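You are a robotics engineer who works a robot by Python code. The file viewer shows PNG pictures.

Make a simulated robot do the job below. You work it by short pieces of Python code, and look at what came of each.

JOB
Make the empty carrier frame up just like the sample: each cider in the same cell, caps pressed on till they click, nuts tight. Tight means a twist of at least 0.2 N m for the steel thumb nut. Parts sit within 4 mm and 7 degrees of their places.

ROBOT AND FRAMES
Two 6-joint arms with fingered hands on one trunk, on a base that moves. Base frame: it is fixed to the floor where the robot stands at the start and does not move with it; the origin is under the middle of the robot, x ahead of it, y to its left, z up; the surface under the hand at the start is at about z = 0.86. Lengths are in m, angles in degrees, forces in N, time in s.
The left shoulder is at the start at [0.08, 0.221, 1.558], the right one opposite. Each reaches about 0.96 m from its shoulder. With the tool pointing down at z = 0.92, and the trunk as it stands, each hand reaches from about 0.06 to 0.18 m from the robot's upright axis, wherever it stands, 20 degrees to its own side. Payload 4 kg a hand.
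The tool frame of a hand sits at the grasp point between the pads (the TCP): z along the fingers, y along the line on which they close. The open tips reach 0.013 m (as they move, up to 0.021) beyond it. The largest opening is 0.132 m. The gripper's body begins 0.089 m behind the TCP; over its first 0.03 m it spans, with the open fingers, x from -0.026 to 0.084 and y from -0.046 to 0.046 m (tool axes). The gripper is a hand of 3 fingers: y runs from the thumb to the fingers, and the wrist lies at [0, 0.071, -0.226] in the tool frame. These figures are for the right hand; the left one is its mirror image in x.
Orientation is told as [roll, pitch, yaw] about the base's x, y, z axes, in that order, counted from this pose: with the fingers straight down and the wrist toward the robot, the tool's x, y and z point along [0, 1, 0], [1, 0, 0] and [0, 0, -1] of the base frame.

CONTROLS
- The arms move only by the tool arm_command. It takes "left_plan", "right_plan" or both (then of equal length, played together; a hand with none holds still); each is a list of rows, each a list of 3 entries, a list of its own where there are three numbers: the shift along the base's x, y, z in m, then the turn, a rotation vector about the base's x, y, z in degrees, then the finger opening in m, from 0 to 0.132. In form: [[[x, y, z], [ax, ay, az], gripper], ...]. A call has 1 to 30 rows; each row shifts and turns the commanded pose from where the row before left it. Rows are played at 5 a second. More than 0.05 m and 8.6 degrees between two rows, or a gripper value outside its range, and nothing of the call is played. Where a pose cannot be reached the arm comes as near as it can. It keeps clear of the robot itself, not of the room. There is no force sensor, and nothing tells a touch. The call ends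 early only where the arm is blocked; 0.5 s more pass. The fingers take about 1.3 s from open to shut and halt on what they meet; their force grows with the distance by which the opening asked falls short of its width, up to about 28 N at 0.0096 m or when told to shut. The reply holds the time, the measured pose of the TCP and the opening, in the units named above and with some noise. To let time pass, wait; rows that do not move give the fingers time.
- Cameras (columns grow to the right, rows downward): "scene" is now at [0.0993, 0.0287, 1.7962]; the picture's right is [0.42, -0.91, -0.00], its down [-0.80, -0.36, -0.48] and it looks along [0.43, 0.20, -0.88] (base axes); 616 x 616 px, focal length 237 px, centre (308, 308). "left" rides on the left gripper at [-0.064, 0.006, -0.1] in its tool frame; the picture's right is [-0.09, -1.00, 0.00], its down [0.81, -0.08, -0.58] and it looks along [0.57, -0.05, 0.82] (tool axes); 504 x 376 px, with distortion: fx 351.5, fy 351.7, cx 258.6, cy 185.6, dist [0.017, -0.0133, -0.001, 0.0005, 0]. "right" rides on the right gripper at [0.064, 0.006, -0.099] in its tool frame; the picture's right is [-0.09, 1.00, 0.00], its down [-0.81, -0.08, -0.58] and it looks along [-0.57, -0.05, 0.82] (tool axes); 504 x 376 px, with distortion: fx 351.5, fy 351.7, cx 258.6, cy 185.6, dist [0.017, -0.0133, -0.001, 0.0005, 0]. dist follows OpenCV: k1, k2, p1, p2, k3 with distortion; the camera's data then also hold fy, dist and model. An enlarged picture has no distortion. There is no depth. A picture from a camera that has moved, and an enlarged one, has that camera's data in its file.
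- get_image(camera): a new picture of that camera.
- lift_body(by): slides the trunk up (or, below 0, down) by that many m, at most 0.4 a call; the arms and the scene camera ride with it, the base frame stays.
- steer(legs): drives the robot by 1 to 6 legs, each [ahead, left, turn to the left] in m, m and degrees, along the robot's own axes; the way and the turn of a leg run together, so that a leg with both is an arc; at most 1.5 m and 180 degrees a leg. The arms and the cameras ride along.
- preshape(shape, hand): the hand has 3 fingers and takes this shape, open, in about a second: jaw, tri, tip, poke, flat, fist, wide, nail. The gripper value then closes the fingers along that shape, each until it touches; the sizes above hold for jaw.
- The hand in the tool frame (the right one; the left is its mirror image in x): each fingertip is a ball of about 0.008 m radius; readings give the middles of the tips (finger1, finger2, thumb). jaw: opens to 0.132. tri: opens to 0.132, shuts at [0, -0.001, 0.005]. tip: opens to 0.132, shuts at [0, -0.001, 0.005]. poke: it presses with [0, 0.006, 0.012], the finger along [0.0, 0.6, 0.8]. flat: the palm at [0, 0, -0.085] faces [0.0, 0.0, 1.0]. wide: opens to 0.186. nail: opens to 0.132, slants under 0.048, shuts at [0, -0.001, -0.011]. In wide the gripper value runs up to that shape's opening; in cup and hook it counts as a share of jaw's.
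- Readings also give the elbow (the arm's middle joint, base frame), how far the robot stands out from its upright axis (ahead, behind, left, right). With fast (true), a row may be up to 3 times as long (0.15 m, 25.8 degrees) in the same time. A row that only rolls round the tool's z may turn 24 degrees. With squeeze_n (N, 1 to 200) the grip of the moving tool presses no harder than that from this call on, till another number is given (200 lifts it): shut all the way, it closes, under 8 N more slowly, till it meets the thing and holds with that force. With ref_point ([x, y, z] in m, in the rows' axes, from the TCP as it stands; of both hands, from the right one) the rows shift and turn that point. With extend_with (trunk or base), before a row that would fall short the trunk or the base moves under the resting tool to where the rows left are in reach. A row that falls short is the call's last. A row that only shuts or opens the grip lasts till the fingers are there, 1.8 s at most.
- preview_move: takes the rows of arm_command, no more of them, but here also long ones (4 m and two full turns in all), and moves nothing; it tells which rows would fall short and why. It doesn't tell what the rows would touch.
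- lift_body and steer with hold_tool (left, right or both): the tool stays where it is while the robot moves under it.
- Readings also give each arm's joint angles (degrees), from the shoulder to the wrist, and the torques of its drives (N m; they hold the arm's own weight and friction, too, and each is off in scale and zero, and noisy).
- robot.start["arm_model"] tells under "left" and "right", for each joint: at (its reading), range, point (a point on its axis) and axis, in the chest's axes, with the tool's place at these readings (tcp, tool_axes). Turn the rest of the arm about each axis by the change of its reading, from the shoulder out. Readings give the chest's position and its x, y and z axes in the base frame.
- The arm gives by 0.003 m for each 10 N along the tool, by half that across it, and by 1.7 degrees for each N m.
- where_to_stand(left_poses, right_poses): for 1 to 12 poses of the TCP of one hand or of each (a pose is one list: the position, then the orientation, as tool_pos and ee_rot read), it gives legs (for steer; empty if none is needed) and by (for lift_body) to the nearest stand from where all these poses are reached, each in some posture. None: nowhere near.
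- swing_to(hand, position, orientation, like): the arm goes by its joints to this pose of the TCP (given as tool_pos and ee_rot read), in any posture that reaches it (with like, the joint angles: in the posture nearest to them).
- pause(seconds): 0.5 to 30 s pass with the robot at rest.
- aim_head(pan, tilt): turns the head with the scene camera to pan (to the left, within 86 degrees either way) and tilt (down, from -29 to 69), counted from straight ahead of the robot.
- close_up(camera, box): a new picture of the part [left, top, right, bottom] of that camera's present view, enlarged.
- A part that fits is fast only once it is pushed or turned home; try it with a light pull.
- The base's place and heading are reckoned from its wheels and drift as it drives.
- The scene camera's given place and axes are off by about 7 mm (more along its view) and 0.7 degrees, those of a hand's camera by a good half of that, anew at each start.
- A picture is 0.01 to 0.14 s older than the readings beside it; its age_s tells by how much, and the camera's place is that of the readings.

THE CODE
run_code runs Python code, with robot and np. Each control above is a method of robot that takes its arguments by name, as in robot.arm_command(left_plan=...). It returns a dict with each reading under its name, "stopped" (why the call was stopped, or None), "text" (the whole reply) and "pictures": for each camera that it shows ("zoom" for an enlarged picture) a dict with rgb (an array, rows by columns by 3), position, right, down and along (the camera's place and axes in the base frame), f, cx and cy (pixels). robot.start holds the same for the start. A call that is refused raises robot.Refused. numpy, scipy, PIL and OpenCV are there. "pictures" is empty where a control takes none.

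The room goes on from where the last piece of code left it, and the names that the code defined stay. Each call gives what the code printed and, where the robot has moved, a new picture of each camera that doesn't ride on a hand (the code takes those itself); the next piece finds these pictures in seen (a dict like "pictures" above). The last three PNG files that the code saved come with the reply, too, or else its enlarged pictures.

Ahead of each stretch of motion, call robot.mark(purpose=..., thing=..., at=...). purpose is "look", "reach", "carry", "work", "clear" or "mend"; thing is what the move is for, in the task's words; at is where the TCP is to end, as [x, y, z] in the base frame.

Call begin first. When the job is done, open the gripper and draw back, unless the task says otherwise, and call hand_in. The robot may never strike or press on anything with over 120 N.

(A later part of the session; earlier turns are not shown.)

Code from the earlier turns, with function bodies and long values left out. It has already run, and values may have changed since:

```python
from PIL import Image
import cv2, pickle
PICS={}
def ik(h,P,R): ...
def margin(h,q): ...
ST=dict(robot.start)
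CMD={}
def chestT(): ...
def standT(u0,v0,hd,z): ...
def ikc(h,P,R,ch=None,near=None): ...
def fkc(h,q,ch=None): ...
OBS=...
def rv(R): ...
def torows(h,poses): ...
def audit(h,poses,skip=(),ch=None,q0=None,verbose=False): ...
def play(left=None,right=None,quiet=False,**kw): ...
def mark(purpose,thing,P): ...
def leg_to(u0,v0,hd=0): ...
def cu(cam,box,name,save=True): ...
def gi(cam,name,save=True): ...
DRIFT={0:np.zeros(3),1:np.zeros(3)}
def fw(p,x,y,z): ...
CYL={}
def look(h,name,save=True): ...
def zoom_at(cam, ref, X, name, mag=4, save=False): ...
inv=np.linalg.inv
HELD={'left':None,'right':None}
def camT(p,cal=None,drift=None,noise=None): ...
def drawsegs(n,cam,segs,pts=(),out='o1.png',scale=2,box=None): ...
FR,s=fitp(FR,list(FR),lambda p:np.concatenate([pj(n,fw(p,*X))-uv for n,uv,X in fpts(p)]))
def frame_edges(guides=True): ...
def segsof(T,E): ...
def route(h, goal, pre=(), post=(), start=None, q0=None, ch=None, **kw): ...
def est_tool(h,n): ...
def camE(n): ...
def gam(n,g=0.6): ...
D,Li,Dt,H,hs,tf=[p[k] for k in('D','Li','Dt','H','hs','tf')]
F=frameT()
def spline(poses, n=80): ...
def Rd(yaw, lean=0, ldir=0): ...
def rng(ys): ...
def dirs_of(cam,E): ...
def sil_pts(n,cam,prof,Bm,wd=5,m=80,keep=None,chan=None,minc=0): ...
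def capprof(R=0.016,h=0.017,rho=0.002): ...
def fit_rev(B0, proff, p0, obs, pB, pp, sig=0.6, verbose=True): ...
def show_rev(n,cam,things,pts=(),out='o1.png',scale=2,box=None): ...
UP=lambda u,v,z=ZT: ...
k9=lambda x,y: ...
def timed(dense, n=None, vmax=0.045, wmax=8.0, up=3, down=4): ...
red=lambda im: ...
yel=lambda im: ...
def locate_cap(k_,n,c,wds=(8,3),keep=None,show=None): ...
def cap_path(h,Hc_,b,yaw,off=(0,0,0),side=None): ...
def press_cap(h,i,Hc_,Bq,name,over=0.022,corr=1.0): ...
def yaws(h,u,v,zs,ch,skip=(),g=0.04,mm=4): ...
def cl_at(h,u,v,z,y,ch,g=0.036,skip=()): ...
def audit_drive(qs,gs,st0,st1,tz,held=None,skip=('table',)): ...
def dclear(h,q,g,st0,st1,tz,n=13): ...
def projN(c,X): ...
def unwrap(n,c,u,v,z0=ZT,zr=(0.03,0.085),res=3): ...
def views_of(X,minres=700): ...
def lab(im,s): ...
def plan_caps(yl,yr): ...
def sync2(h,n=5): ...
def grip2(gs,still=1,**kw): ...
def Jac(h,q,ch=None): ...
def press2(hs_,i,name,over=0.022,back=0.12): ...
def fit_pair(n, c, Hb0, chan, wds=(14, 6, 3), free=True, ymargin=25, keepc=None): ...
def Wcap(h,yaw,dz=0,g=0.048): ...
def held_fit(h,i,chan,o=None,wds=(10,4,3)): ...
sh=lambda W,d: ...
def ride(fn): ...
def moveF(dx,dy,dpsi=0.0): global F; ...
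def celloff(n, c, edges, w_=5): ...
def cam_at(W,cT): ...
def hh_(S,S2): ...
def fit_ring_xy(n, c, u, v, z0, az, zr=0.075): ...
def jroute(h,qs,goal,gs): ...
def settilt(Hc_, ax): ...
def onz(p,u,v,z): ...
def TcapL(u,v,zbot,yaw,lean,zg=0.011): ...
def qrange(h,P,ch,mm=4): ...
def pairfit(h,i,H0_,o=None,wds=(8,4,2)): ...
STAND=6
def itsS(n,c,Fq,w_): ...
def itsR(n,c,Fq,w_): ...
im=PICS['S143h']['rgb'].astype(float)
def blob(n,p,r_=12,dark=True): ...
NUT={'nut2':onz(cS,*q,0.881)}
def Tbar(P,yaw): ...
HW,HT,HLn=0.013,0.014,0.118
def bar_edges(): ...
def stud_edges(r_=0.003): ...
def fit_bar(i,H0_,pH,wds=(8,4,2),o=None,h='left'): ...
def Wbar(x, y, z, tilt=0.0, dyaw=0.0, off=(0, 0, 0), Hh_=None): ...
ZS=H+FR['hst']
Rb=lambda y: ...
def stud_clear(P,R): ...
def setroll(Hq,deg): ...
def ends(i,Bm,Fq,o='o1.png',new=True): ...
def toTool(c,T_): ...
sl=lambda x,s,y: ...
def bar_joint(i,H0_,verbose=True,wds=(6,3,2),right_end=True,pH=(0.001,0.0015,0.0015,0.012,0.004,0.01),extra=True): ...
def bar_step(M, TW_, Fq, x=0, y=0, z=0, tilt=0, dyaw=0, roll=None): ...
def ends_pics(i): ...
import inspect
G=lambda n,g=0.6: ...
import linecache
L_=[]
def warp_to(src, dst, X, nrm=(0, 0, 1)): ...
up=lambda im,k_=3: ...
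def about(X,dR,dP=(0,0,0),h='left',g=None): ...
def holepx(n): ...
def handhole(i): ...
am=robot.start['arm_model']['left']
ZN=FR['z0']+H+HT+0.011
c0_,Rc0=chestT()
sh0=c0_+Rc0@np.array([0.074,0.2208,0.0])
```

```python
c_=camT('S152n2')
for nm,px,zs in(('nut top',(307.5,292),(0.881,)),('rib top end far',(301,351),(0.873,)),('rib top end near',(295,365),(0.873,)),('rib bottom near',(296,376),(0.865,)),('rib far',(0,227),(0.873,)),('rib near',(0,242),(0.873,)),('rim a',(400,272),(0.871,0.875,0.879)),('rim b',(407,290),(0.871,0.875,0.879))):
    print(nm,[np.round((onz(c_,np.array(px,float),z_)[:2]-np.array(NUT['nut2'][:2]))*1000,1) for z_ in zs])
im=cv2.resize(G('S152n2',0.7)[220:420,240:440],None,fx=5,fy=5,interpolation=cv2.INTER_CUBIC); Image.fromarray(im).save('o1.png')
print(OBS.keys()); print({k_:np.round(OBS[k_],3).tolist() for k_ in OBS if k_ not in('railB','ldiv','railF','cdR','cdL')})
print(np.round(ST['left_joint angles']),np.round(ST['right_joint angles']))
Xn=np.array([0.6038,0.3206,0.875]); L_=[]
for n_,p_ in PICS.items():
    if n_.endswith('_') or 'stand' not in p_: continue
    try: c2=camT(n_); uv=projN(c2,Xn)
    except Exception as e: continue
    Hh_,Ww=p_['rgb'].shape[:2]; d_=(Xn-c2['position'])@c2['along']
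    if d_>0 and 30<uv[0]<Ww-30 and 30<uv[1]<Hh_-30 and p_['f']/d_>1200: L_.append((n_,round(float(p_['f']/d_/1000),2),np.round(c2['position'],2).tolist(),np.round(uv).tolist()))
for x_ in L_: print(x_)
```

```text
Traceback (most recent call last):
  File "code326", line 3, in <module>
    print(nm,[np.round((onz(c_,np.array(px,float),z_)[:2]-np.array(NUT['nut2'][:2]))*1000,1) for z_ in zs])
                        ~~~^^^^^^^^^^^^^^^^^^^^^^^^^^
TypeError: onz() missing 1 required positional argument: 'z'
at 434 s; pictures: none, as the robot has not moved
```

```python
def hit(c,px,z):
    d=dirs_of(c,np.array([px],float))[0]; return c['position']+d*(z-c['position'][2])/d[2]
c_=camT('S152n2'); n0=hit(c_,(307.5,292),0.881); print(n0,NUT)
for nm,px,zs in(('rib top end far',(301,351),(0.873,)),('rib top end near',(295,365),(0.873,)),('rib bottom near',(296,376),(0.865,)),('rib far',(0,227),(0.873,)),('rib near',(0,242),(0.873,)),('rim a',(400,272),(0.871,0.875,0.879)),('rim b',(407,290),(0.871,0.875,0.879))):
    print(nm,[np.round((hit(c_,px,z_)-n0)[:2]*1000,1) for z_ in zs])
im=cv2.resize(G('S152n2',0.7)[220:420,240:440],None,fx=5,fy=5,interpolation=cv2.INTER_CUBIC); Image.fromarray(im).save('o1.png')
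print({k_:np.round(OBS[k_],3).tolist() for k_ in OBS if k_ not in('railB','ldiv','railF','cdR','cdL')})
print(np.round(ST['left_joint angles']),np.round(ST['right_joint angles']))
Xn=np.array([0.6038,0.3206,0.875]); L_=[]
for n_,p_ in PICS.items():
    if n_.endswith('_') or 'stand' not in p_: continue
    try: c2=camT(n_); uv=projN(c2,Xn)
    except Exception as e: continue
    Hh_,Ww=p_['rgb'].shape[:2]; d_=(Xn-c2['position'])@c2['along']
    if d_>0 and 30<uv[0]<Ww-30 and 30<uv[1]<Hh_-30 and p_['f']/d_>1200: L_.append((n_,round(float(p_['f']/d_/1000),2),np.round(c2['position'],2).tolist(),np.round(uv).tolist()))
for x_ in L_: print(x_)
```

```text
[0.6041 0.3205 0.881 ] {'nut2': array([0.6038, 0.3206, 0.881 ]), 'nut1': array([0.7955, 0.4935, 0.881 ])}
rib top end far [array([-13.9,  -4.2])]
rib top end near [array([-18.6,  -4.5])]
rib bottom near [array([-18.1,  -4.5])]
rib far [array([-13.2,  90.2])]
rib near [array([-17.5,  88.1])]
rim a [array([ 21.2, -19.2]), array([ 19.3, -20. ]), array([ 17.3, -20.7])]
rim b [array([ 16.7, -23.3]), array([ 14.8, -24.1]), array([ 12.9, -24.8])]
{'table': [[0.345, -0.45, 0.8], [1.0, 2.5, 0.865]], 'wall': [[1.0, -1.0, 0.0], [1.2, 3.0, 2.5]], 'side': [[-1.0, -0.6, 0.0], [1.2, -0.455, 2.5]], 'shelf': [[0.77, -0.42, 1.48], [1.0, 2.5, 1.9]], 'sample': [[0.366, -0.015, 0.86], [0.522, 0.213, 1.04]], 'pot': [[0.7, 1.0, 0.86], [0.98, 1.35, 1.0]], 'gtray': [[0.635, -0.37, 0.86], [0.92, 0.27, 0.915]], 'sampleH': [[0.426, -0.022, 0.86], [0.462, 0.22, 1.11]], 'brk': [[0.85, 0.455, 1.36], [1.0, 0.49, 1.5]], 'rim': [[0.946, 0.3, 0.86], [0.952, 0.95, 0.875]]}
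[ -59.   34.    0.   67.  -30.  -80. -123.] [ -2. -40.   0. 116.   3. -82. 134.]
('s_sample', 1.34, [0.09, 0.0, 1.81], [69.0, 103.0])
('s_tray2', 1.3, [0.09, 0.0, 1.81], [486.0, 399.0])
('s1_sample', 1.3, [0.09, 0.01, 1.81], [68.0, 129.0])
('s2_tray1', 1.37, [0.16, 0.22, 1.81], [501.0, 315.0])
('L2a', 1.36, [0.64, 0.65, 1.3], [316.0, 341.0])
('L3nut2', 3.31, [0.66, 0.58, 1.09], [261.0, 186.0])
('S4z', 1.84, [0.16, 0.22, 1.81], [583.0, 518.0])
('L7', 1.47, [0.65, 0.55, 1.01], [148.0, 339.0])
('L10', 1.46, [0.65, 0.55, 1.01], [153.0, 339.0])
('L11', 1.46, [0.65, 0.55, 1.01], [153.0, 339.0])
('L12', 1.29, [0.65, 0.55, 1.05], [174.0, 300.0])
('R46nut2', 3.27, [0.63, 0.29, 1.31], [265.0, 180.0])
('S46nut2', 3.08, [0.16, 0.22, 1.69], [318.0, 323.0])
('S46hfar', 3.08, [0.16, 0.22, 1.69], [511.0, 492.0])
('S143h', 1.55, [0.17, 0.12, 1.83], [409.0, 285.0])
('L144', 2.07, [0.47, 0.41, 0.99], [69.0, 266.0])
('L145', 2.07, [0.47, 0.41, 0.99], [68.0, 265.0])
('S152n2', 3.55, [0.17, 0.12, 1.83], [307.0, 302.0])
at 434 s; pictures: o1.png
```

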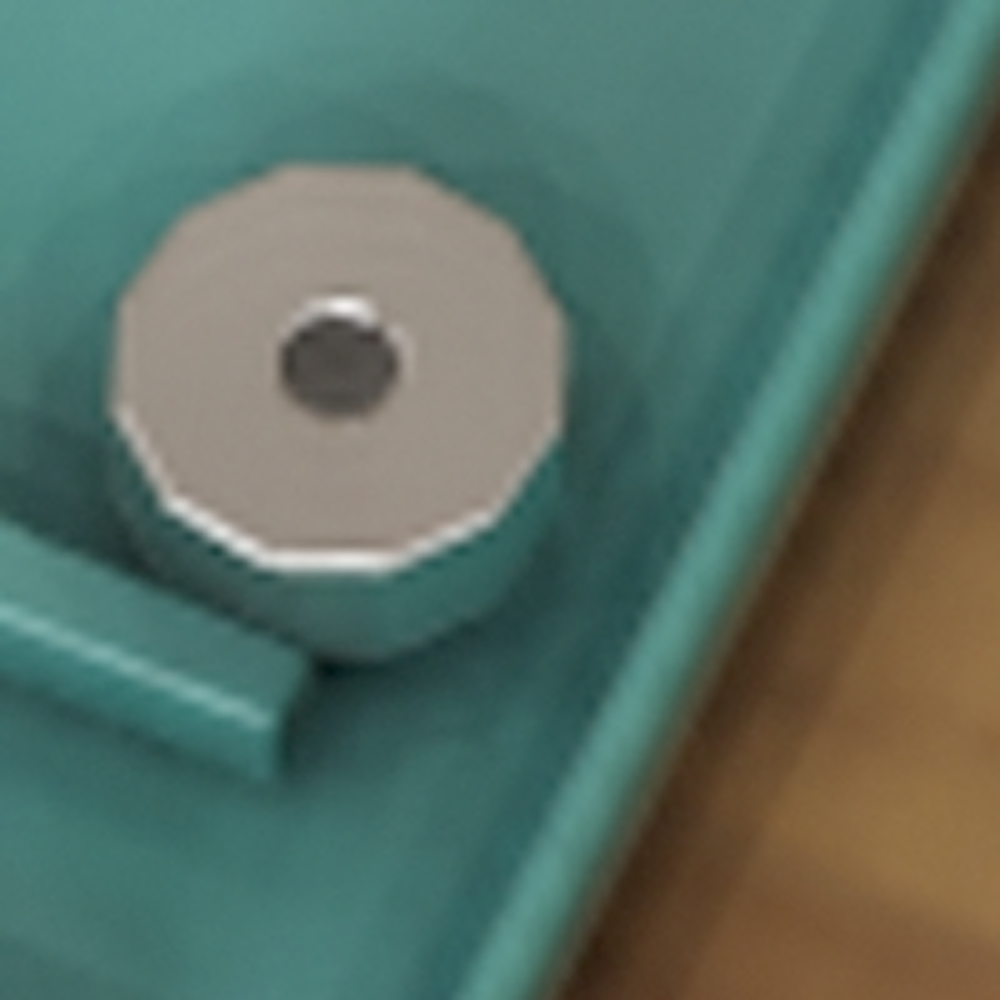

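```python
def crop(n,X,r_=0.04,S=600):
    c=camT(n); uv=projN(c,X); k_=c['f']/((X-c['position'])@c['along'])*r_; s_=S/(2*k_); M_=np.array([[s_,0,S/2-uv[0]*s_],[0,s_,S/2-uv[1]*s_]])
    return cv2.warpAffine(G(n,0.7),M_,(S,S),flags=cv2.INTER_CUBIC),M_
ims=[crop(n_,Xn,0.045)[0] for n_ in('L3nut2','R46nut2','L145','S46nut2')]
Image.fromarray(np.vstack([np.hstack(ims[:2]),np.hstack(ims[2:])])).save('o1.png')
```

```text
at 434 s; pictures: o1.png
```

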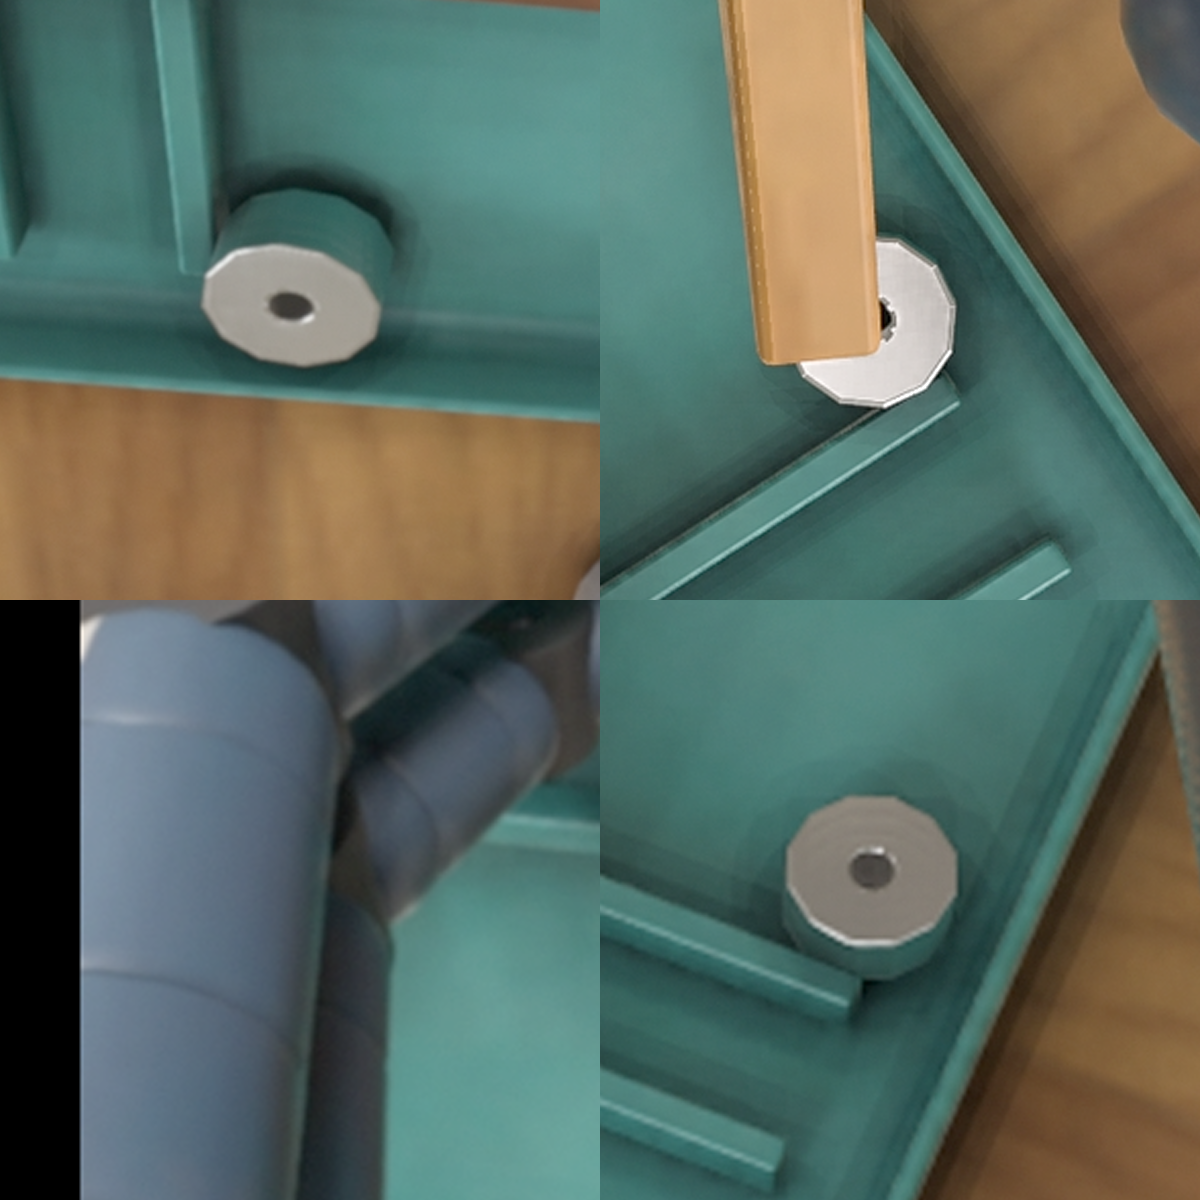

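```python
def cpx(n,px,r_=0.045):
    M_=crop(n,Xn,r_)[1]; return (np.array(px,float)-M_[:,2])/M_[0,0]
for n_,nut,pts in(('L3nut2',(291,305),{'rim outer':(300,400),'rim outer2':(100,385),'rib end top':(195,272)}),('R46nut2',(272,320),{'rim outer':(465,300),'rim outer2':(395,200),'rim inner':(450,300),'rib end top':(350,388)}),('S46nut2',(273,270),{'rim outer':(445,255),'rib end top':(256,392)})):
    c=camT(n_); n0=hit(c,cpx(n_,nut),0.881)
    for nm,px in pts.items(): print(n_,nm,[np.round((hit(c,cpx(n_,px),z_)-n0)[:2]*1000,1).tolist() for z_ in(0.869,0.873,0.877)])
```

```text
L3nut2 rim outer [[-2.8, -37.2], [-1.7, -32.0], [-0.6, -26.8]]
L3nut2 rim outer2 [[-34.4, -37.3], [-32.7, -32.0], [-31.1, -26.8]]
L3nut2 rib end top [[-17.5, -8.6], [-16.2, -3.9], [-14.8, 0.8]]
R46nut2 rim outer [[-14.0, -25.3], [-13.6, -25.3], [-13.3, -25.4]]
R46nut2 rim outer2 [[4.4, -24.8], [4.6, -24.8], [4.8, -24.9]]
R46nut2 rim inner [[-12.8, -23.4], [-12.4, -23.5], [-12.1, -23.5]]
R46nut2 rib end top [[-15.8, -3.4], [-15.4, -3.7], [-15.0, -3.9]]
S46nut2 rim outer [[19.6, -21.3], [17.3, -21.7], [15.1, -22.1]]
S46nut2 rib end top [[-13.9, -3.8], [-16.0, -4.3], [-18.1, -4.8]]
at 434 s; pictures: none, as the robot has not moved
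```

```python
Pl,Rl,_=CMD['left']; HELD['left']=None
# the bar now belongs to the frame
OBS['bar']=([0.499,-0.313,1.07],[0.536,-0.073,1.098])
ch1=standT(0.0756,0.165,0,1.5765); print(chestT()[0],ch1[0])
Pup=Pl+[0.004,0.004,0.045]
qL=ikc('left',Pup,Rl,near=np.array(ST['left_joint angles'])); qR=np.array(ST['right_joint angles'])
audit_drive({'left':qL,'right':qR},{'left':0.046,'right':0.04},(0.0756,0.0975),(0.0756,0.165),1.5765)
P1=Pup+[0,0.0675,0]; N2=NUT['nut2']
def to_nut2(P1,Rl,hov):
    return spline([(P1,Rl,0.046),(np.array([0.575,-0.03,1.15]),Rd(205),0.046),(np.array([0.625,0.11,1.14]),Rd(243),0.042),(np.array([0.635,0.25,1.07]),Rd(292),0.036),(np.array([0.615,0.312,0.98]),Rd(350),0.032),(hov,Rd(36),0.03)],200)
pl=timed(to_nut2(P1,Rl,np.array([N2[0],N2[1],0.915])),vmax=0.045,wmax=8.3,up=2,down=3)
q=audit('left',pl,ch=ch1,q0=qL,verbose=True)
```

```text
[0.0808 0.0966 1.5765] [0.0793 0.163  1.5765]
left drive clear ((0.021, 'bar', 26), np.float64(0.0))
right drive clear ((0.078, 'sample', 20), np.float64(0.96))
0 [ 0.527  -0.1086  1.1342] [ -57.   35.    0.   73.  -31.  -86. -126.] (0.023, 'frame', 25)
1 [ 0.5389 -0.0919  1.1396] [ -56.   35.    0.   74.  -33.  -89. -124.] (0.029, 'frame', 25)
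2 [ 0.5555 -0.0662  1.1462] [ -54.   34.    0.   76.  -36.  -93. -120.] (0.035, 'frame', 24)
3 [ 0.5703 -0.0396  1.1497] [ -52.   34.    0.   78.  -38.  -97. -116.] (0.041, 'bar', 24)
4 [ 0.5838 -0.0112  1.1498] [ -49.   33.    0.   79.  -40. -100. -112.] (0.058, 'bar', 24)
5 [0.5974 0.0191 1.1485] [ -46.   32.    0.   80.  -42. -103. -108.] (0.083, 'bar', 24)
6 [0.6097 0.0501 1.1463] [ -43.   32.    0.   80.  -43. -107. -105.] (0.109, 'sample', 25)
7 [0.6194 0.0811 1.1434] [ -40.   31.    0.   81.  -43. -110. -101.] (0.113, 'sample', 25)
8 [0.6251 0.111  1.1399] [ -37.   30.    0.   82.  -44. -113.  -97.] (0.116, 'sample', 25)
9 [0.6278 0.1365 1.134 ] [ -35.   30.    0.   82.  -44. -117.  -92.] (0.116, 'sample', 25)
10 [0.6302 0.1633 1.124 ] [ -32.   29.    0.   82.  -44. -119.  -87.] (0.113, 'sample', 25)
11 [0.6322 0.1898 1.1111] [ -29.   28.    0.   81.  -42. -121.  -82.] (0.11, 'sample', 25)
12 [0.6338 0.2144 1.0967] [ -26.   27.    0.   80.  -41. -123.  -75.] (0.107, 'sample', 25)
13 [0.6347 0.2354 1.0821] [ -23.   27.    0.   78.  -38. -125.  -69.] (0.106, 'sample', 25)
14 [0.635  0.2513 1.0688] [ -21.   27.    0.   75.  -35. -127.  -61.] (0.107, 'sample', 25)
15 [0.634  0.2637 1.0565] [ -19.   27.    0.   73.  -32. -128.  -53.] (0.109, 'sampleH', 22)
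16 [0.6317 0.2753 1.0438] [ -17.   27.    0.   71.  -27. -130.  -45.] (0.105, 'sample', 22)
17 [0.6285 0.2859 1.0307] [ -15.   27.    0.   69.  -23. -130.  -36.] (0.097, 'sample', 22)
18 [0.6248 0.2952 1.0175] [ -14.   26.    0.   67.  -17. -131.  -28.] (0.089, 'gtray', 25)
19 [0.6211 0.3029 1.0044] [ -12.   26.    0.   66.  -12. -130.  -19.] (0.077, 'gtray', 25)
20 [0.6176 0.3086 0.9915] [ -10.   26.    0.   64.   -6. -129.  -10.] (0.066, 'gtray', 25)
21 [0.6148 0.3122 0.9791] [  -9.   26.    0.   62.   -0. -128.   -1.] (0.056, 'gtray', 25)
22 [0.6126 0.3146 0.967 ] [  -8.   26.    0.   60.    5. -126.    8.] (0.049, 'gtray', 25)
23 [0.6104 0.3168 0.9551] [  -6.   25.    0.   59.   10. -123.   16.] (0.043, 'gtray', 25)
24 [0.6083 0.3185 0.9434] [  -5.   25.    0.   58.   15. -120.   23.] (0.041, 'gtray', 25)
25 [0.6064 0.3198 0.9319] [  -4.   24.    0.   57.   19. -116.   31.] (0.038, 'nut2', 26)
26 [0.6051 0.3204 0.9234] [  -3.   23.    0.   56.   22. -113.   36.] (0.03, 'nut2', 26)
27 [0.6042 0.3206 0.9178] [  -3.   23.    0.   56.   24. -111.   39.] (0.025, 'nut2', 26)
28 [0.6038 0.3206 0.915 ] [  -2.   23.    0.   56.   25. -110.   40.] (0.022, 'nut2', 26)
left 29 rows; joint margin (np.float64(-15.7), 18) max dq 9.0 clear ((0.022, 'nut2', 26), 28) q end [  -2.   23.    0.   56.   25. -110.   40.]
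at 434 s; pictures: none, as the robot has not moved
```

```python
def ease6(h,dense,q0,ch=None,lim=107,soft=8):
    # lean the tool where the wrist would bend past lim
    out=[]; q=q0
    for P,R,g in dense:
        q=ikc(h,P,R,ch,near=q); a=abs(q[5])
        if a>lim-soft:
            tgt=np.sign(q[5])*(lim-soft+soft*np.tanh((a-lim+soft)/soft)); q2=q.copy()
            for _ in range(12):
                q2[5]=tgt; R2=fkc(h,q2,ch)[1]; q2=ikc(h,P,R2,ch,near=q2)
            R=R2
        out.append((P,R,g))
    return out
hov=np.array([N2[0],N2[1],0.912])
d_=to_nut2(P1,Rl,hov); e_=ease6('left',d_,qL,ch1,lim=113,soft=3.5); print([round(float(np.linalg.norm(rv(a[1]@b[1].T))),1) for a,b in zip(d_[::10],e_[::10])])
pl=timed(e_,vmax=0.045,wmax=8.3,up=2,down=3); q=audit('left',pl,ch=ch1,q0=qL)
mark('clear','handle bar',Pup)
r=play(left=[(Pl+[0,0,0.001],Rl,0.044),(Pl+[0,0,0.001],Rl,0.046),(Pl+[0,0,0.008],Rl,0.046),(Pl+[0.001,0.001,0.022],Rl,0.046),(Pl+[0.003,0.003,0.037],Rl,0.046),(Pup,Rl,0.046)])
look('left','L153'); ends_pics(153); Image.fromarray(np.hstack([G('S153l'),G('S153r')])).save('o1.png')
```

```text
[0.0, 0.0, 0.0, 0.0, 0.0, 0.0, 0.0, 4.1, 7.9, 12.0, 15.4, 18.5, 21.9, 24.6, 26.1, 26.0, 24.3, 20.6, 14.7, 6.4, 0.0]
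left 31 rows; joint margin (np.float64(2.0), 23) max dq 7.6 clear ((0.02, 'nut2', 26), 30) q end [  -2.   23.    0.   55.   25. -109.   40.]
left P [ 0.5206 -0.1842  1.1307] rpy [  0.2  -3.5 177.7] err mm [-0.2  0.2 -0.6] rot [ 0.1 -0.   0.1] grip 0.0458 q [-58.7, 35.2, 0.0, 72.6, -29.8, -85.9, -127.2] tq [-0.76, 16.35, 0.13, 6.64, -0.53, 0.08, 0.03]
L153 tcp [ 0.5215 -0.1857  1.1292] err mm [ 0.7 -1.3 -2.1] rot [ 0.18 -0.15  0.15]
at 436 s; pictures: scene, L153.png, o1.png
```

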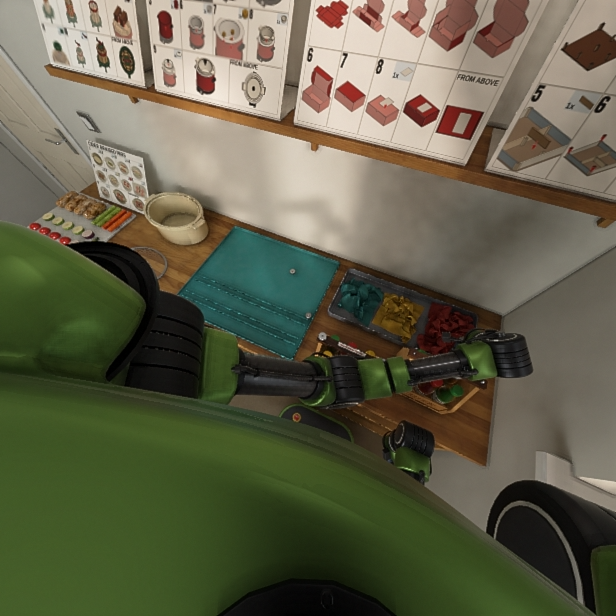

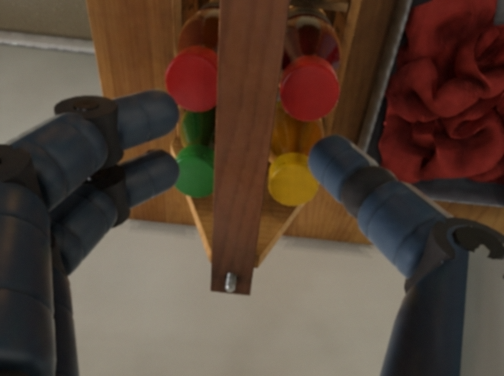

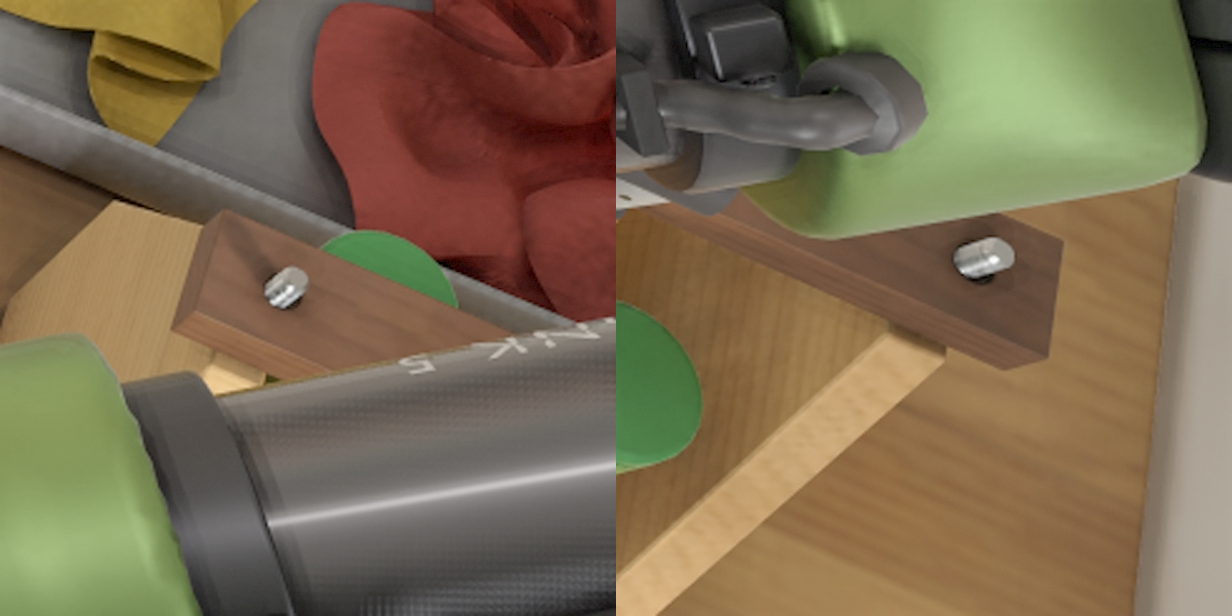

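```python
SL=fw(FR,0,0.102,ZS); SR=fw(FR,0,-0.102,ZS); print(SL,SR)
def yrange(P,ch,mm=3,ys=range(-40,140,2)):
    o=[]
    for y_ in ys:
        q_=ikc('left',P,Rd(y_),ch)
        if q_ is not None and margin('left',q_)>=mm and q_[3]>14: o.append(y_)
    return rng(o)
for tz in(1.5765,1.586):
    for v0 in(0.15,0.165,0.18,0.195,0.21,0.225):
        ch_=standT(0.0756,v0,0,tz); print(tz,v0,[yrange(np.r_[SL[:2],z_],ch_) for z_ in(1.099,1.108)],np.round(ikc('left',np.r_[SL[:2],1.1],Rd(20),ch_)) if ikc('left',np.r_[SL[:2],1.1],Rd(20),ch_) is not None else None)
```

```text
[ 0.5211 -0.0911  1.097 ] [ 0.5139 -0.295   1.097 ]
1.5765 0.15 ['20-118', '24-118'] [ -45.   40.    0.   58.   39. -112.   76.]
1.5765 0.165 ['16-118 138-138', '18-118 138-138'] [ -46.   42.    0.   54.   39. -110.   75.]
1.5765 0.18 ['8-116 138-138', '12-116 138-138'] [ -47.   45.    0.   49.   38. -108.   75.]
1.5765 0.195 ['-6-116 136-138', '-12-116 136-138'] [ -48.   48.    0.   43.   38. -105.   74.]
1.5765 0.21 ['6-116 136-138', '2-116 136-138'] [ -49.   52.    0.   36.   38. -102.   72.]
1.5765 0.225 ['16-114 134-138', '14-114 134-138'] [-50.  57.   0.  26.  37. -97.  70.]
1.586 0.15 ['18-118', '20-118'] [ -45.   40.    0.   56.   39. -111.   75.]
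1.586 0.165 ['12-118 138-138', '16-118 138-138'] [ -46.   43.    0.   52.   38. -109.   74.]
1.586 0.18 ['-18--18 2-116 138-138', '8-116 138-138'] [ -47.   45.    0.   47.   38. -106.   73.]
1.586 0.195 ['-2-116 136-138', '-6-116 136-138'] [ -48.   48.    0.   41.   38. -104.   72.]
1.586 0.21 ['10-116 136-138', '6-116 136-138'] [ -49.   52.    0.   34.   38. -100.   71.]
1.586 0.225 ['20-114 134-138', '16-114 134-138'] [-50.  59.   0.  21.  37. -95.  68.]
at 436 s; pictures: none, as the robot has not moved
```

```python
qL=np.array(ST['left_joint angles']); qR=np.array(ST['right_joint angles'])
audit_drive({'left':qL,'right':qR},{'left':0.046,'right':0.04},(0.0756,0.0975),(0.0756,0.19),1.5765)
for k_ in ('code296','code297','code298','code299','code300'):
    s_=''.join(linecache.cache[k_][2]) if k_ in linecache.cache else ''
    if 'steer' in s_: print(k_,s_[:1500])
print(DRIFT,STAND); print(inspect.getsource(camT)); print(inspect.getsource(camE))
```

```text
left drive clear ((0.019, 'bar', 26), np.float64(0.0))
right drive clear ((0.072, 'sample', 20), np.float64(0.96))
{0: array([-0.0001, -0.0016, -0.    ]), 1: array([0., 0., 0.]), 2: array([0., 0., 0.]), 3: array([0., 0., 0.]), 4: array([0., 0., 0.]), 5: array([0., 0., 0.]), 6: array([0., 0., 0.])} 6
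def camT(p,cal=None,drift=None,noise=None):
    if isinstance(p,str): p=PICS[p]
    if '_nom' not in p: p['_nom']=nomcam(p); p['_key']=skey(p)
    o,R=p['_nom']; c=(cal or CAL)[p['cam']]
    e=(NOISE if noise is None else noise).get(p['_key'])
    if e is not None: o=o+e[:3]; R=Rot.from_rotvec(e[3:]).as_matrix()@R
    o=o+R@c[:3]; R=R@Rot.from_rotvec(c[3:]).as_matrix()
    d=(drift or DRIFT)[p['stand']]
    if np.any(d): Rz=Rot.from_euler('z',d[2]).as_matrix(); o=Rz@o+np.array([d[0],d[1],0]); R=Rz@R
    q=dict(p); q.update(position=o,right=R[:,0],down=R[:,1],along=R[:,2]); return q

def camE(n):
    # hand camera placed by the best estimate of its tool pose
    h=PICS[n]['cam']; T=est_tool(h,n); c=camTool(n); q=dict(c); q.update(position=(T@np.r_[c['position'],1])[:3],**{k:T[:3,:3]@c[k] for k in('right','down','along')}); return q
at 436 s; pictures: none, as the robot has not moved
```

```python
mark('reach','thumb nut',np.array([N2[0],N2[1],0.882]))
r=ride(lambda: robot.steer(legs=[leg_to(0.0756,0.19)])); STAND=7; DRIFT[7]=np.zeros(3)
gi('scene','S154',False); zoom_at('scene','S154',np.array([0.6038,0.3206,0.873]),'S154n2',mag=18); zoom_at('scene','S154',np.array([0.7955,0.4935,0.873]),'S154n1',mag=18)
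zoom_at('scene','S154',fw(FR,0,-0.102,H+0.015),'S154r',mag=15); look('left','L154',False)
def toppx(n,near,r_=70):
    im=PICS[n]['rgb'].astype(float); g=(im[...,0]>im[...,1]*0.88)&(im[...,2]>im[...,0]*0.7)&(im.mean(2)>25); yy,xx=np.mgrid[:g.shape[0],:g.shape[1]]; g&=np.hypot(xx-near[0],yy-near[1])<r_
    cs=cv2.findContours(g.astype(np.uint8),cv2.RETR_EXTERNAL,cv2.CHAIN_APPROX_NONE)[0]; c=cv2.convexHull(max(cs,key=cv2.contourArea)); m=cv2.moments(c); return np.array([m['m10']/m['m00'],m['m01']/m['m00']])
for i in(152,154):
    print(i,[np.round(hit(camT(f'S{i}{s}'),toppx(f'S{i}{s}',(308,295),90),0.881),4) for s in('n2','n1')])
Image.fromarray(np.hstack([G('S154n2',0.7),drawsegs(gam('S154r',0.7),camT('S154r'),segsof(F,frame_edges(False)+stud_edges())+segsof(F@UP(0,0,H),bar_edges()),out='o1.png',scale=1)])).save('o1.png')
drawsegs(gam('L154',0.7),camE('L154'),segsof(F,frame_edges(False)+stud_edges())+segsof(F@UP(0,0,H),bar_edges()),out='o2.png',scale=2);
```

```text
left meas-cmd [ 1.7 -0.4  0. ] 0.0458
right meas-cmd [0.8 2.4 1.2] 0.0398
None [0.0805 0.1871 1.5759]
L154 tcp [ 0.5206 -0.0934  1.1306] err mm [ 0.1 -0.6  0.2] rot [ 0.17 -0.02  0.1 ]
152 [array([0.6037, 0.3204, 0.881 ]), array([0.7954, 0.4935, 0.881 ])]
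154 [array([0.604 , 0.3198, 0.881 ]), array([0.7958, 0.4927, 0.881 ])]
at 438 s; pictures: scene, o1.png, o2.png
```

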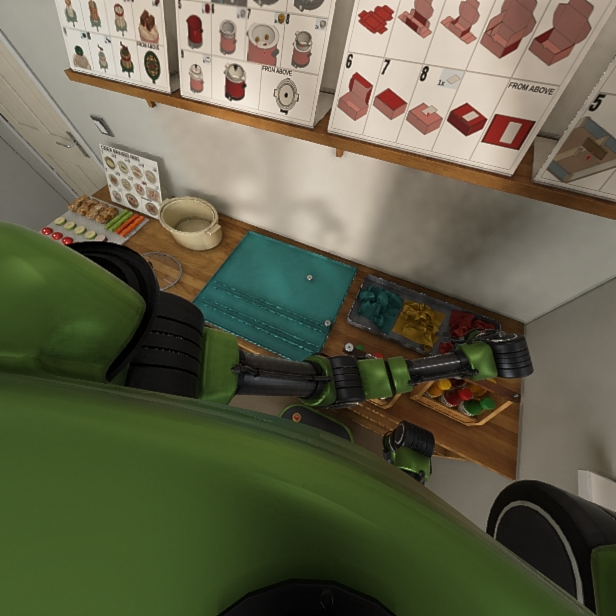

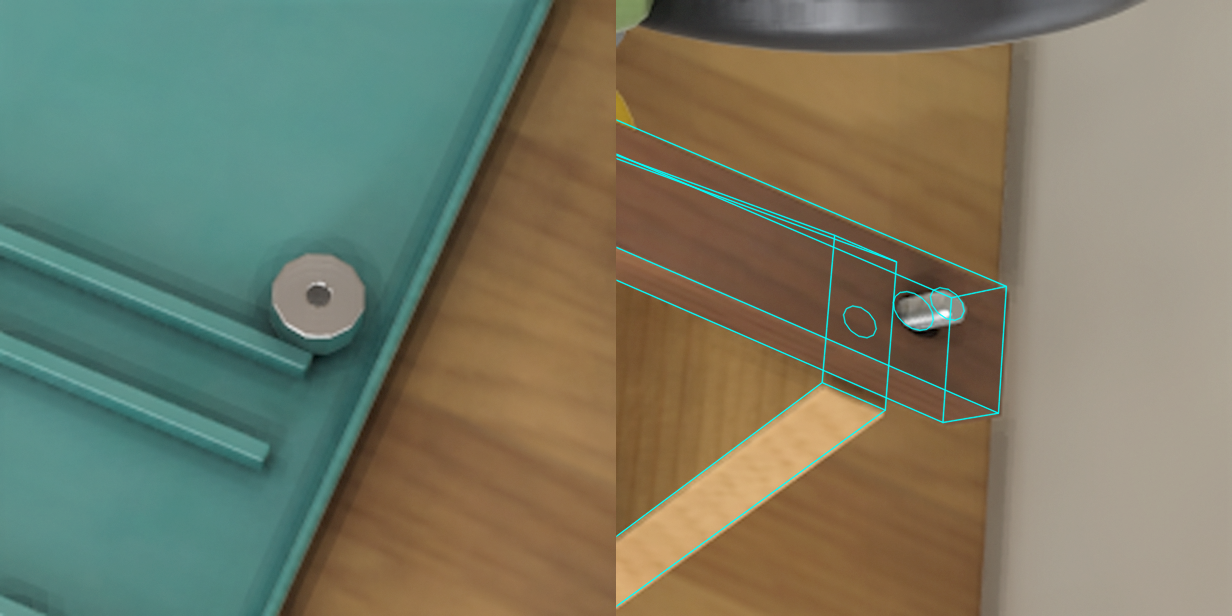

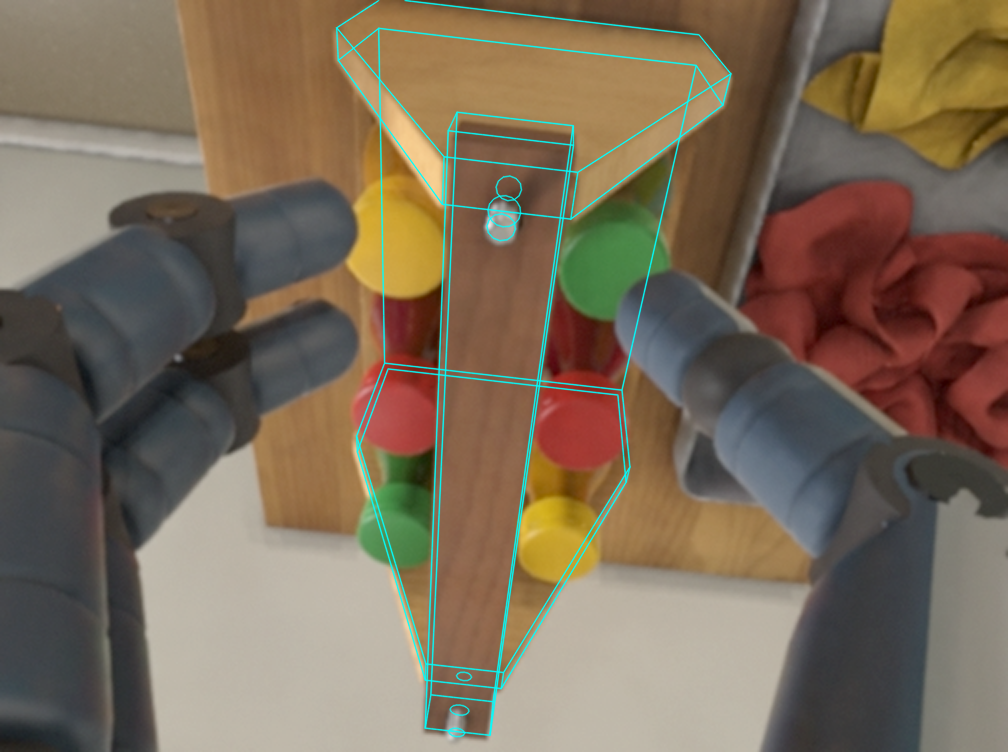

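```python
NUT['nut2']=np.array([0.604,0.3198,0.881]); NUT['nut1']=np.array([0.7958,0.4927,0.881]); N2=NUT['nut2']
Pl,Rl,_=CMD['left']; qL=np.array(ST['left_joint angles']); e36=np.array([np.cos(np.radians(36)),np.sin(np.radians(36)),0])
hov=np.r_[N2[:2],0.903]+np.array([-0.001,-0.001,0])
d_=spline([(Pl,Rl,0.046),(np.array([0.575,-0.01,1.15]),Rd(207),0.046),(np.array([0.62,0.12,1.135]),Rd(243),0.042),(np.array([0.632,0.25,1.06]),Rd(292),0.036),(np.array([0.612,0.312,0.965]),Rd(352),0.032),(hov,Rd(36),0.03)],200)
e_=ease6('left',d_,qL,None,lim=111.5,soft=1.5); print([round(float(np.linalg.norm(rv(a[1]@b[1].T))),1) for a,b in zip(d_[::10],e_[::10])])
pl=timed(e_,vmax=0.045,wmax=8.3,up=2,down=3); q=audit('left',pl); print(len(pl))
print(robot.preview_move(left_plan=torows('left',pl[:30]))['text'][:300])
```

```text
[0.0, 0.0, 0.0, 0.0, 0.0, 0.0, 3.8, 5.9, 10.9, 14.8, 18.1, 21.1, 24.0, 25.9, 26.6, 25.8, 23.3, 19.0, 12.5, 3.0, 0.0]
left 31 rows; joint margin (np.float64(3.5), 23) max dq 9.3 clear ((0.012, 'nut2', 24), 30) q end [  -6.   24.    0.   52.   27. -106.   42.]
31
every row is in reach
left fingertips at the last pose, as now bent (base frame): [[0.558, 0.448, 0.9], [0.541, 0.465, 0.9], [0.506, 0.411, 0.902]]
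at 438 s; pictures: scene
```

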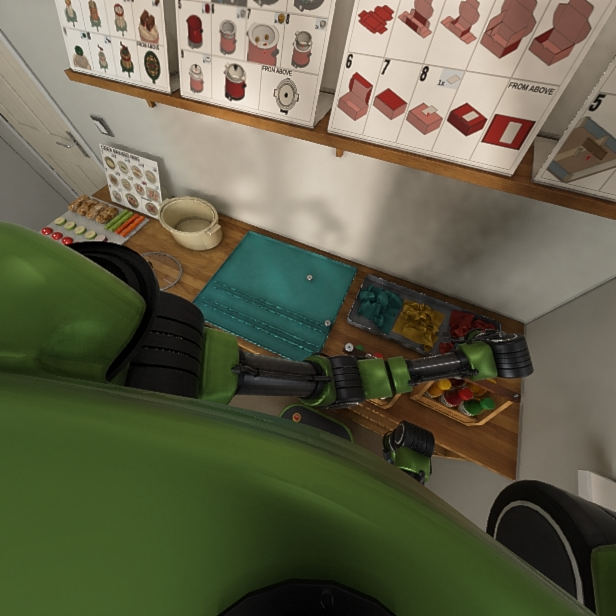

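```python
pl=timed(e_,n=30,vmax=0.045,wmax=8.3,up=2,down=3); pl=[(P,R,0.046 if i<12 else 0.03) for i,(P,R,g) in enumerate(pl)]
rows=torows('left',pl); print(max(np.linalg.norm(r_[1]) for r_ in rows),max(np.linalg.norm(r_[0]) for r_ in rows)); assert max(np.linalg.norm(r_[1]) for r_ in rows)<8.6 and audit('left',pl) is not None
r=play(left=pl); look('left','L155'); print(r['left_fingertips'])
cu('left',[170,70,350,204],'L155z',True);
```

```text
8.484124837609306 0.035582371969331325
left 30 rows; joint margin (np.float64(3.5), 22) max dq 9.4 clear ((0.012, 'nut2', 24), 29) q end [  -6.   24.    0.   52.   27. -106.   42.]
left P [0.6038 0.3213 0.9021] rpy [ 0.1  0.1 36.2] err mm [ 0.8  2.5 -0.9] rot [0.  0.1 0.2] grip 0.0304 q [-5.8, 22.5, 0.0, 54.1, 26.6, -106.9, 42.6] tq [0.57, 12.05, -0.32, 5.88, 0.34, -0.34, -0.09]
L155 tcp [0.6036 0.3209 0.9027] err mm [ 0.6  2.1 -0.3] rot [-0.04  0.13  0.07]
[[-0.0115, 0.0229, 0.0049], [0.012, 0.0233, 0.0051], [-0.0012, -0.0232, 0.0045]]
at 445 s; pictures: scene, L155.png, L155z.png
```

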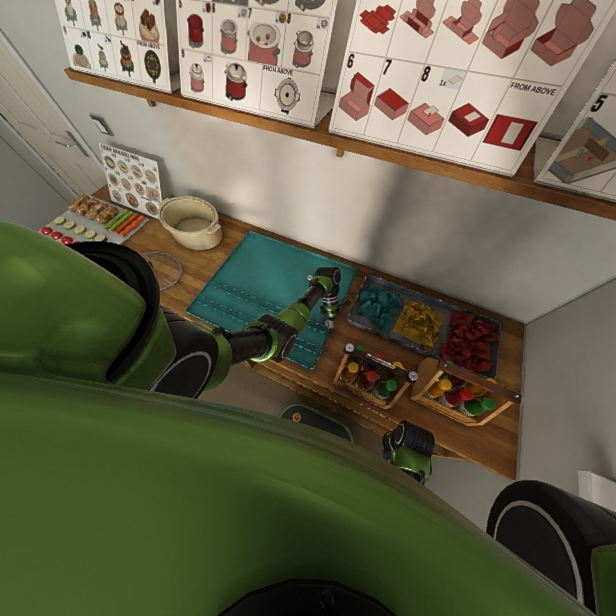

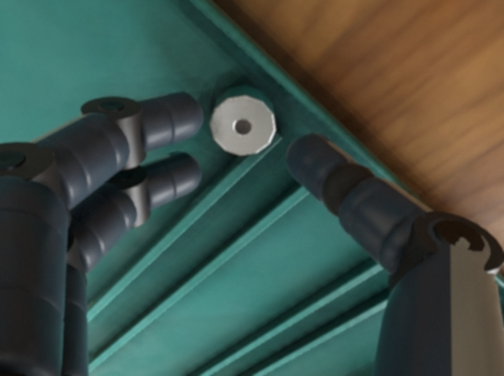

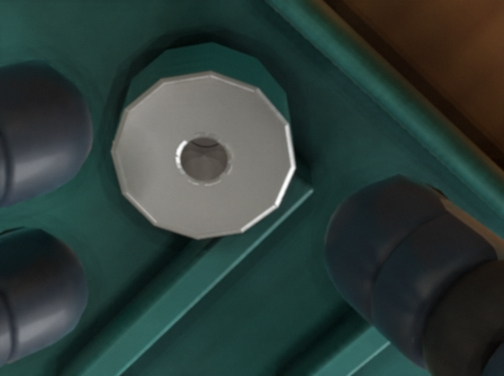

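```python
cu('left',[195,80,295,165],'L155n',False); gi('scene','S155',False); zoom_at('scene','S155',N2,'S155n',mag=24)
Image.fromarray(np.hstack([cv2.resize(G('L155n',0.8),None,fx=2,fy=2,interpolation=cv2.INTER_CUBIC),cv2.resize(G('S155n',0.7),(752,752))])).save('o1.png')
```

```text
at 445 s; pictures: o1.png
```

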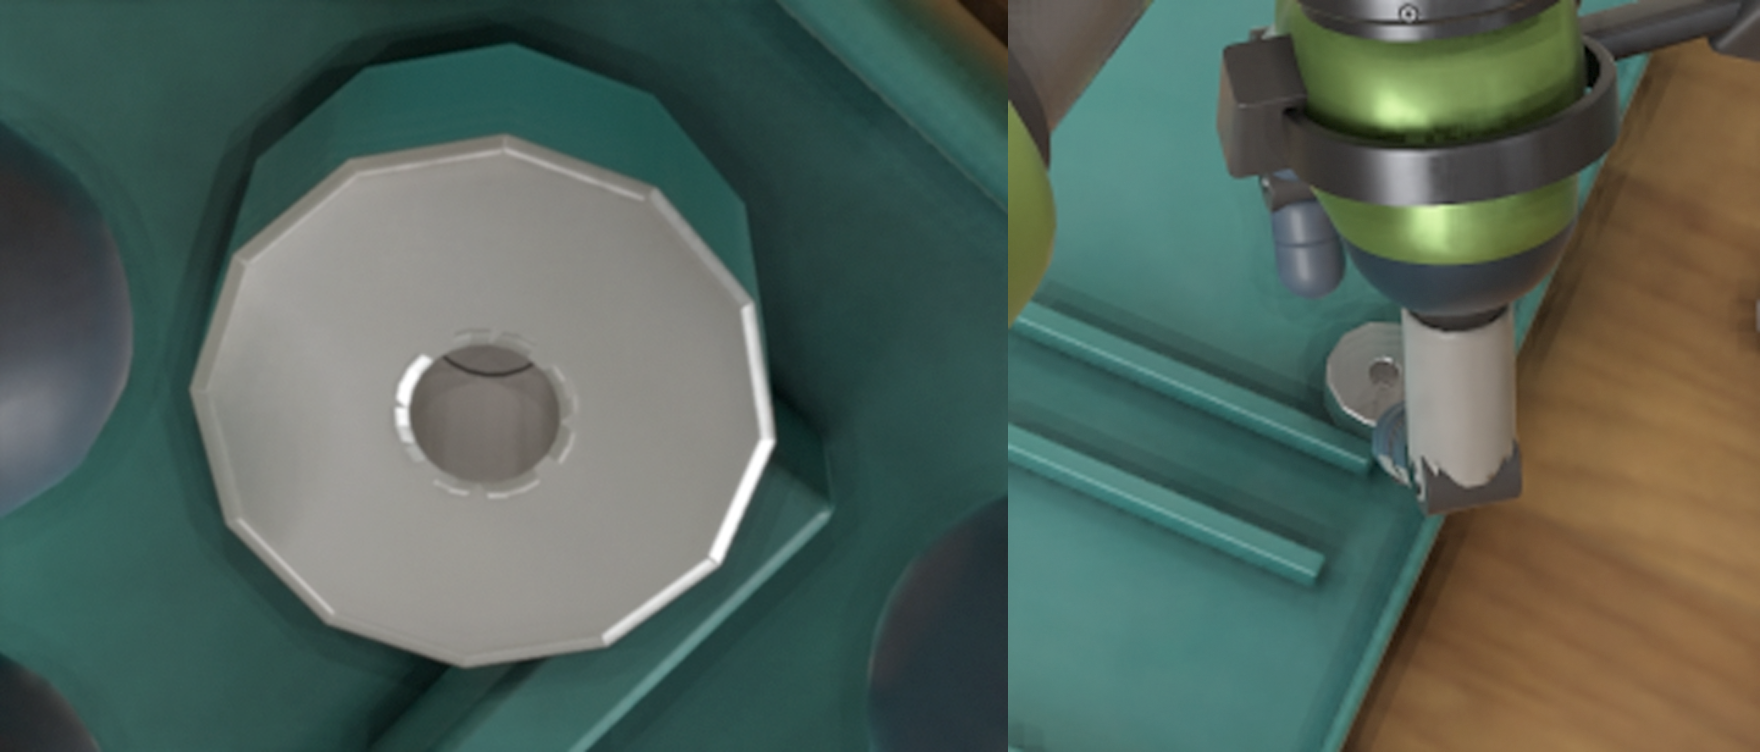

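```python
V=np.array([(507,135),(655,187),(752,303),(776,441),(720,567),(608,645),(468,668),(330,622),(228,523),(191,390),(232,258),(349,160)])/2-0.25
Vb={0:(514,43),1:(654,96),2:(745,203),11:(364,69),10:(257,160)}
cE=camE('L155n'); Pt=np.array([hit(cE,v_,0.8805) for v_ in V]); cen=Pt.mean(0); print('centre',cen,'R',np.round(np.linalg.norm(Pt-cen,axis=1)*1000,2))
ang=np.degrees(np.arctan2(*(Pt-cen)[:,1::-1].T)); print(np.round(ang,1))
for k_,p_ in Vb.items():
    zs=np.linspace(0.86,0.872,121); e=[np.linalg.norm(hit(cE,np.array(p_)/2-0.25,z_)[:2]-Pt[k_,:2]) for z_ in zs]; print(k_,round(zs[np.argmin(e)],4),round(min(e)*1000,2))
for i in(152,154):
    n=f'S{i}n2'; c=camT(n); im=PICS[n]['rgb'].astype(float); g=(im[...,0]>im[...,1]*0.8)&(im[...,2]>im[...,0]*0.7); yy,xx=np.mgrid[:616,:616]; c0=toppx(n,(308,295),90); g&=np.hypot(xx-c0[0],yy-c0[1])<52
    hull=cv2.convexHull(max(cv2.findContours(g.astype(np.uint8),cv2.RETR_EXTERNAL,cv2.CHAIN_APPROX_NONE)[0],key=cv2.contourArea))[:,0]; Q=np.array([hit(c,p_,0.8805)[:2] for p_ in hull],np.float32); print('scene R',np.sqrt(cv2.contourArea(Q*1000)/3.0)+0.13)
print('rib corner',np.round((hit(cE,np.array((832,510))/2,0.873)-cen)*1000,1),np.round((hit(cE,np.array((775,467))/2,0.873)-cen)*1000,1))
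cz=camE('L155z'); print('rim',[np.round((hit(cz,p_,0.878)-cen)*1000,1) for p_ in((400,85),(385,95),(375,103))])
TW=est_tool('left','L155'); print('nut in tool',np.round((inv(TW)@np.r_[cen,1])[:3]*1000,1))
```

```text
centre [0.6051 0.3206 0.8805] R [12.97 12.98 12.87 13.   13.02 12.91 13.   12.85 12.93 12.99 13.01 13.  ]
[ -53.7  -83.3 -113.6 -143.7 -173.9  156.7  126.9   96.5   66.2   36.4    7.   -23.5]
0 0.8694 0.01
1 0.8698 0.07
2 0.8694 0.08
11 0.8697 0.07
10 0.8693 0.04
scene R 13.299312397891603
scene R 13.302410935231594
rib corner [-17.8  -4.3  -7.5] [-14.2  -4.2  -7.5]
rim [array([-13.5, -25.4,  -2.5]), array([-13. , -23.1,  -2.5]), array([-12.8, -21.3,  -2.5])]
nut in tool [-1.2  0.9 21.9]
at 445 s; pictures: none, as the robot has not moved
```

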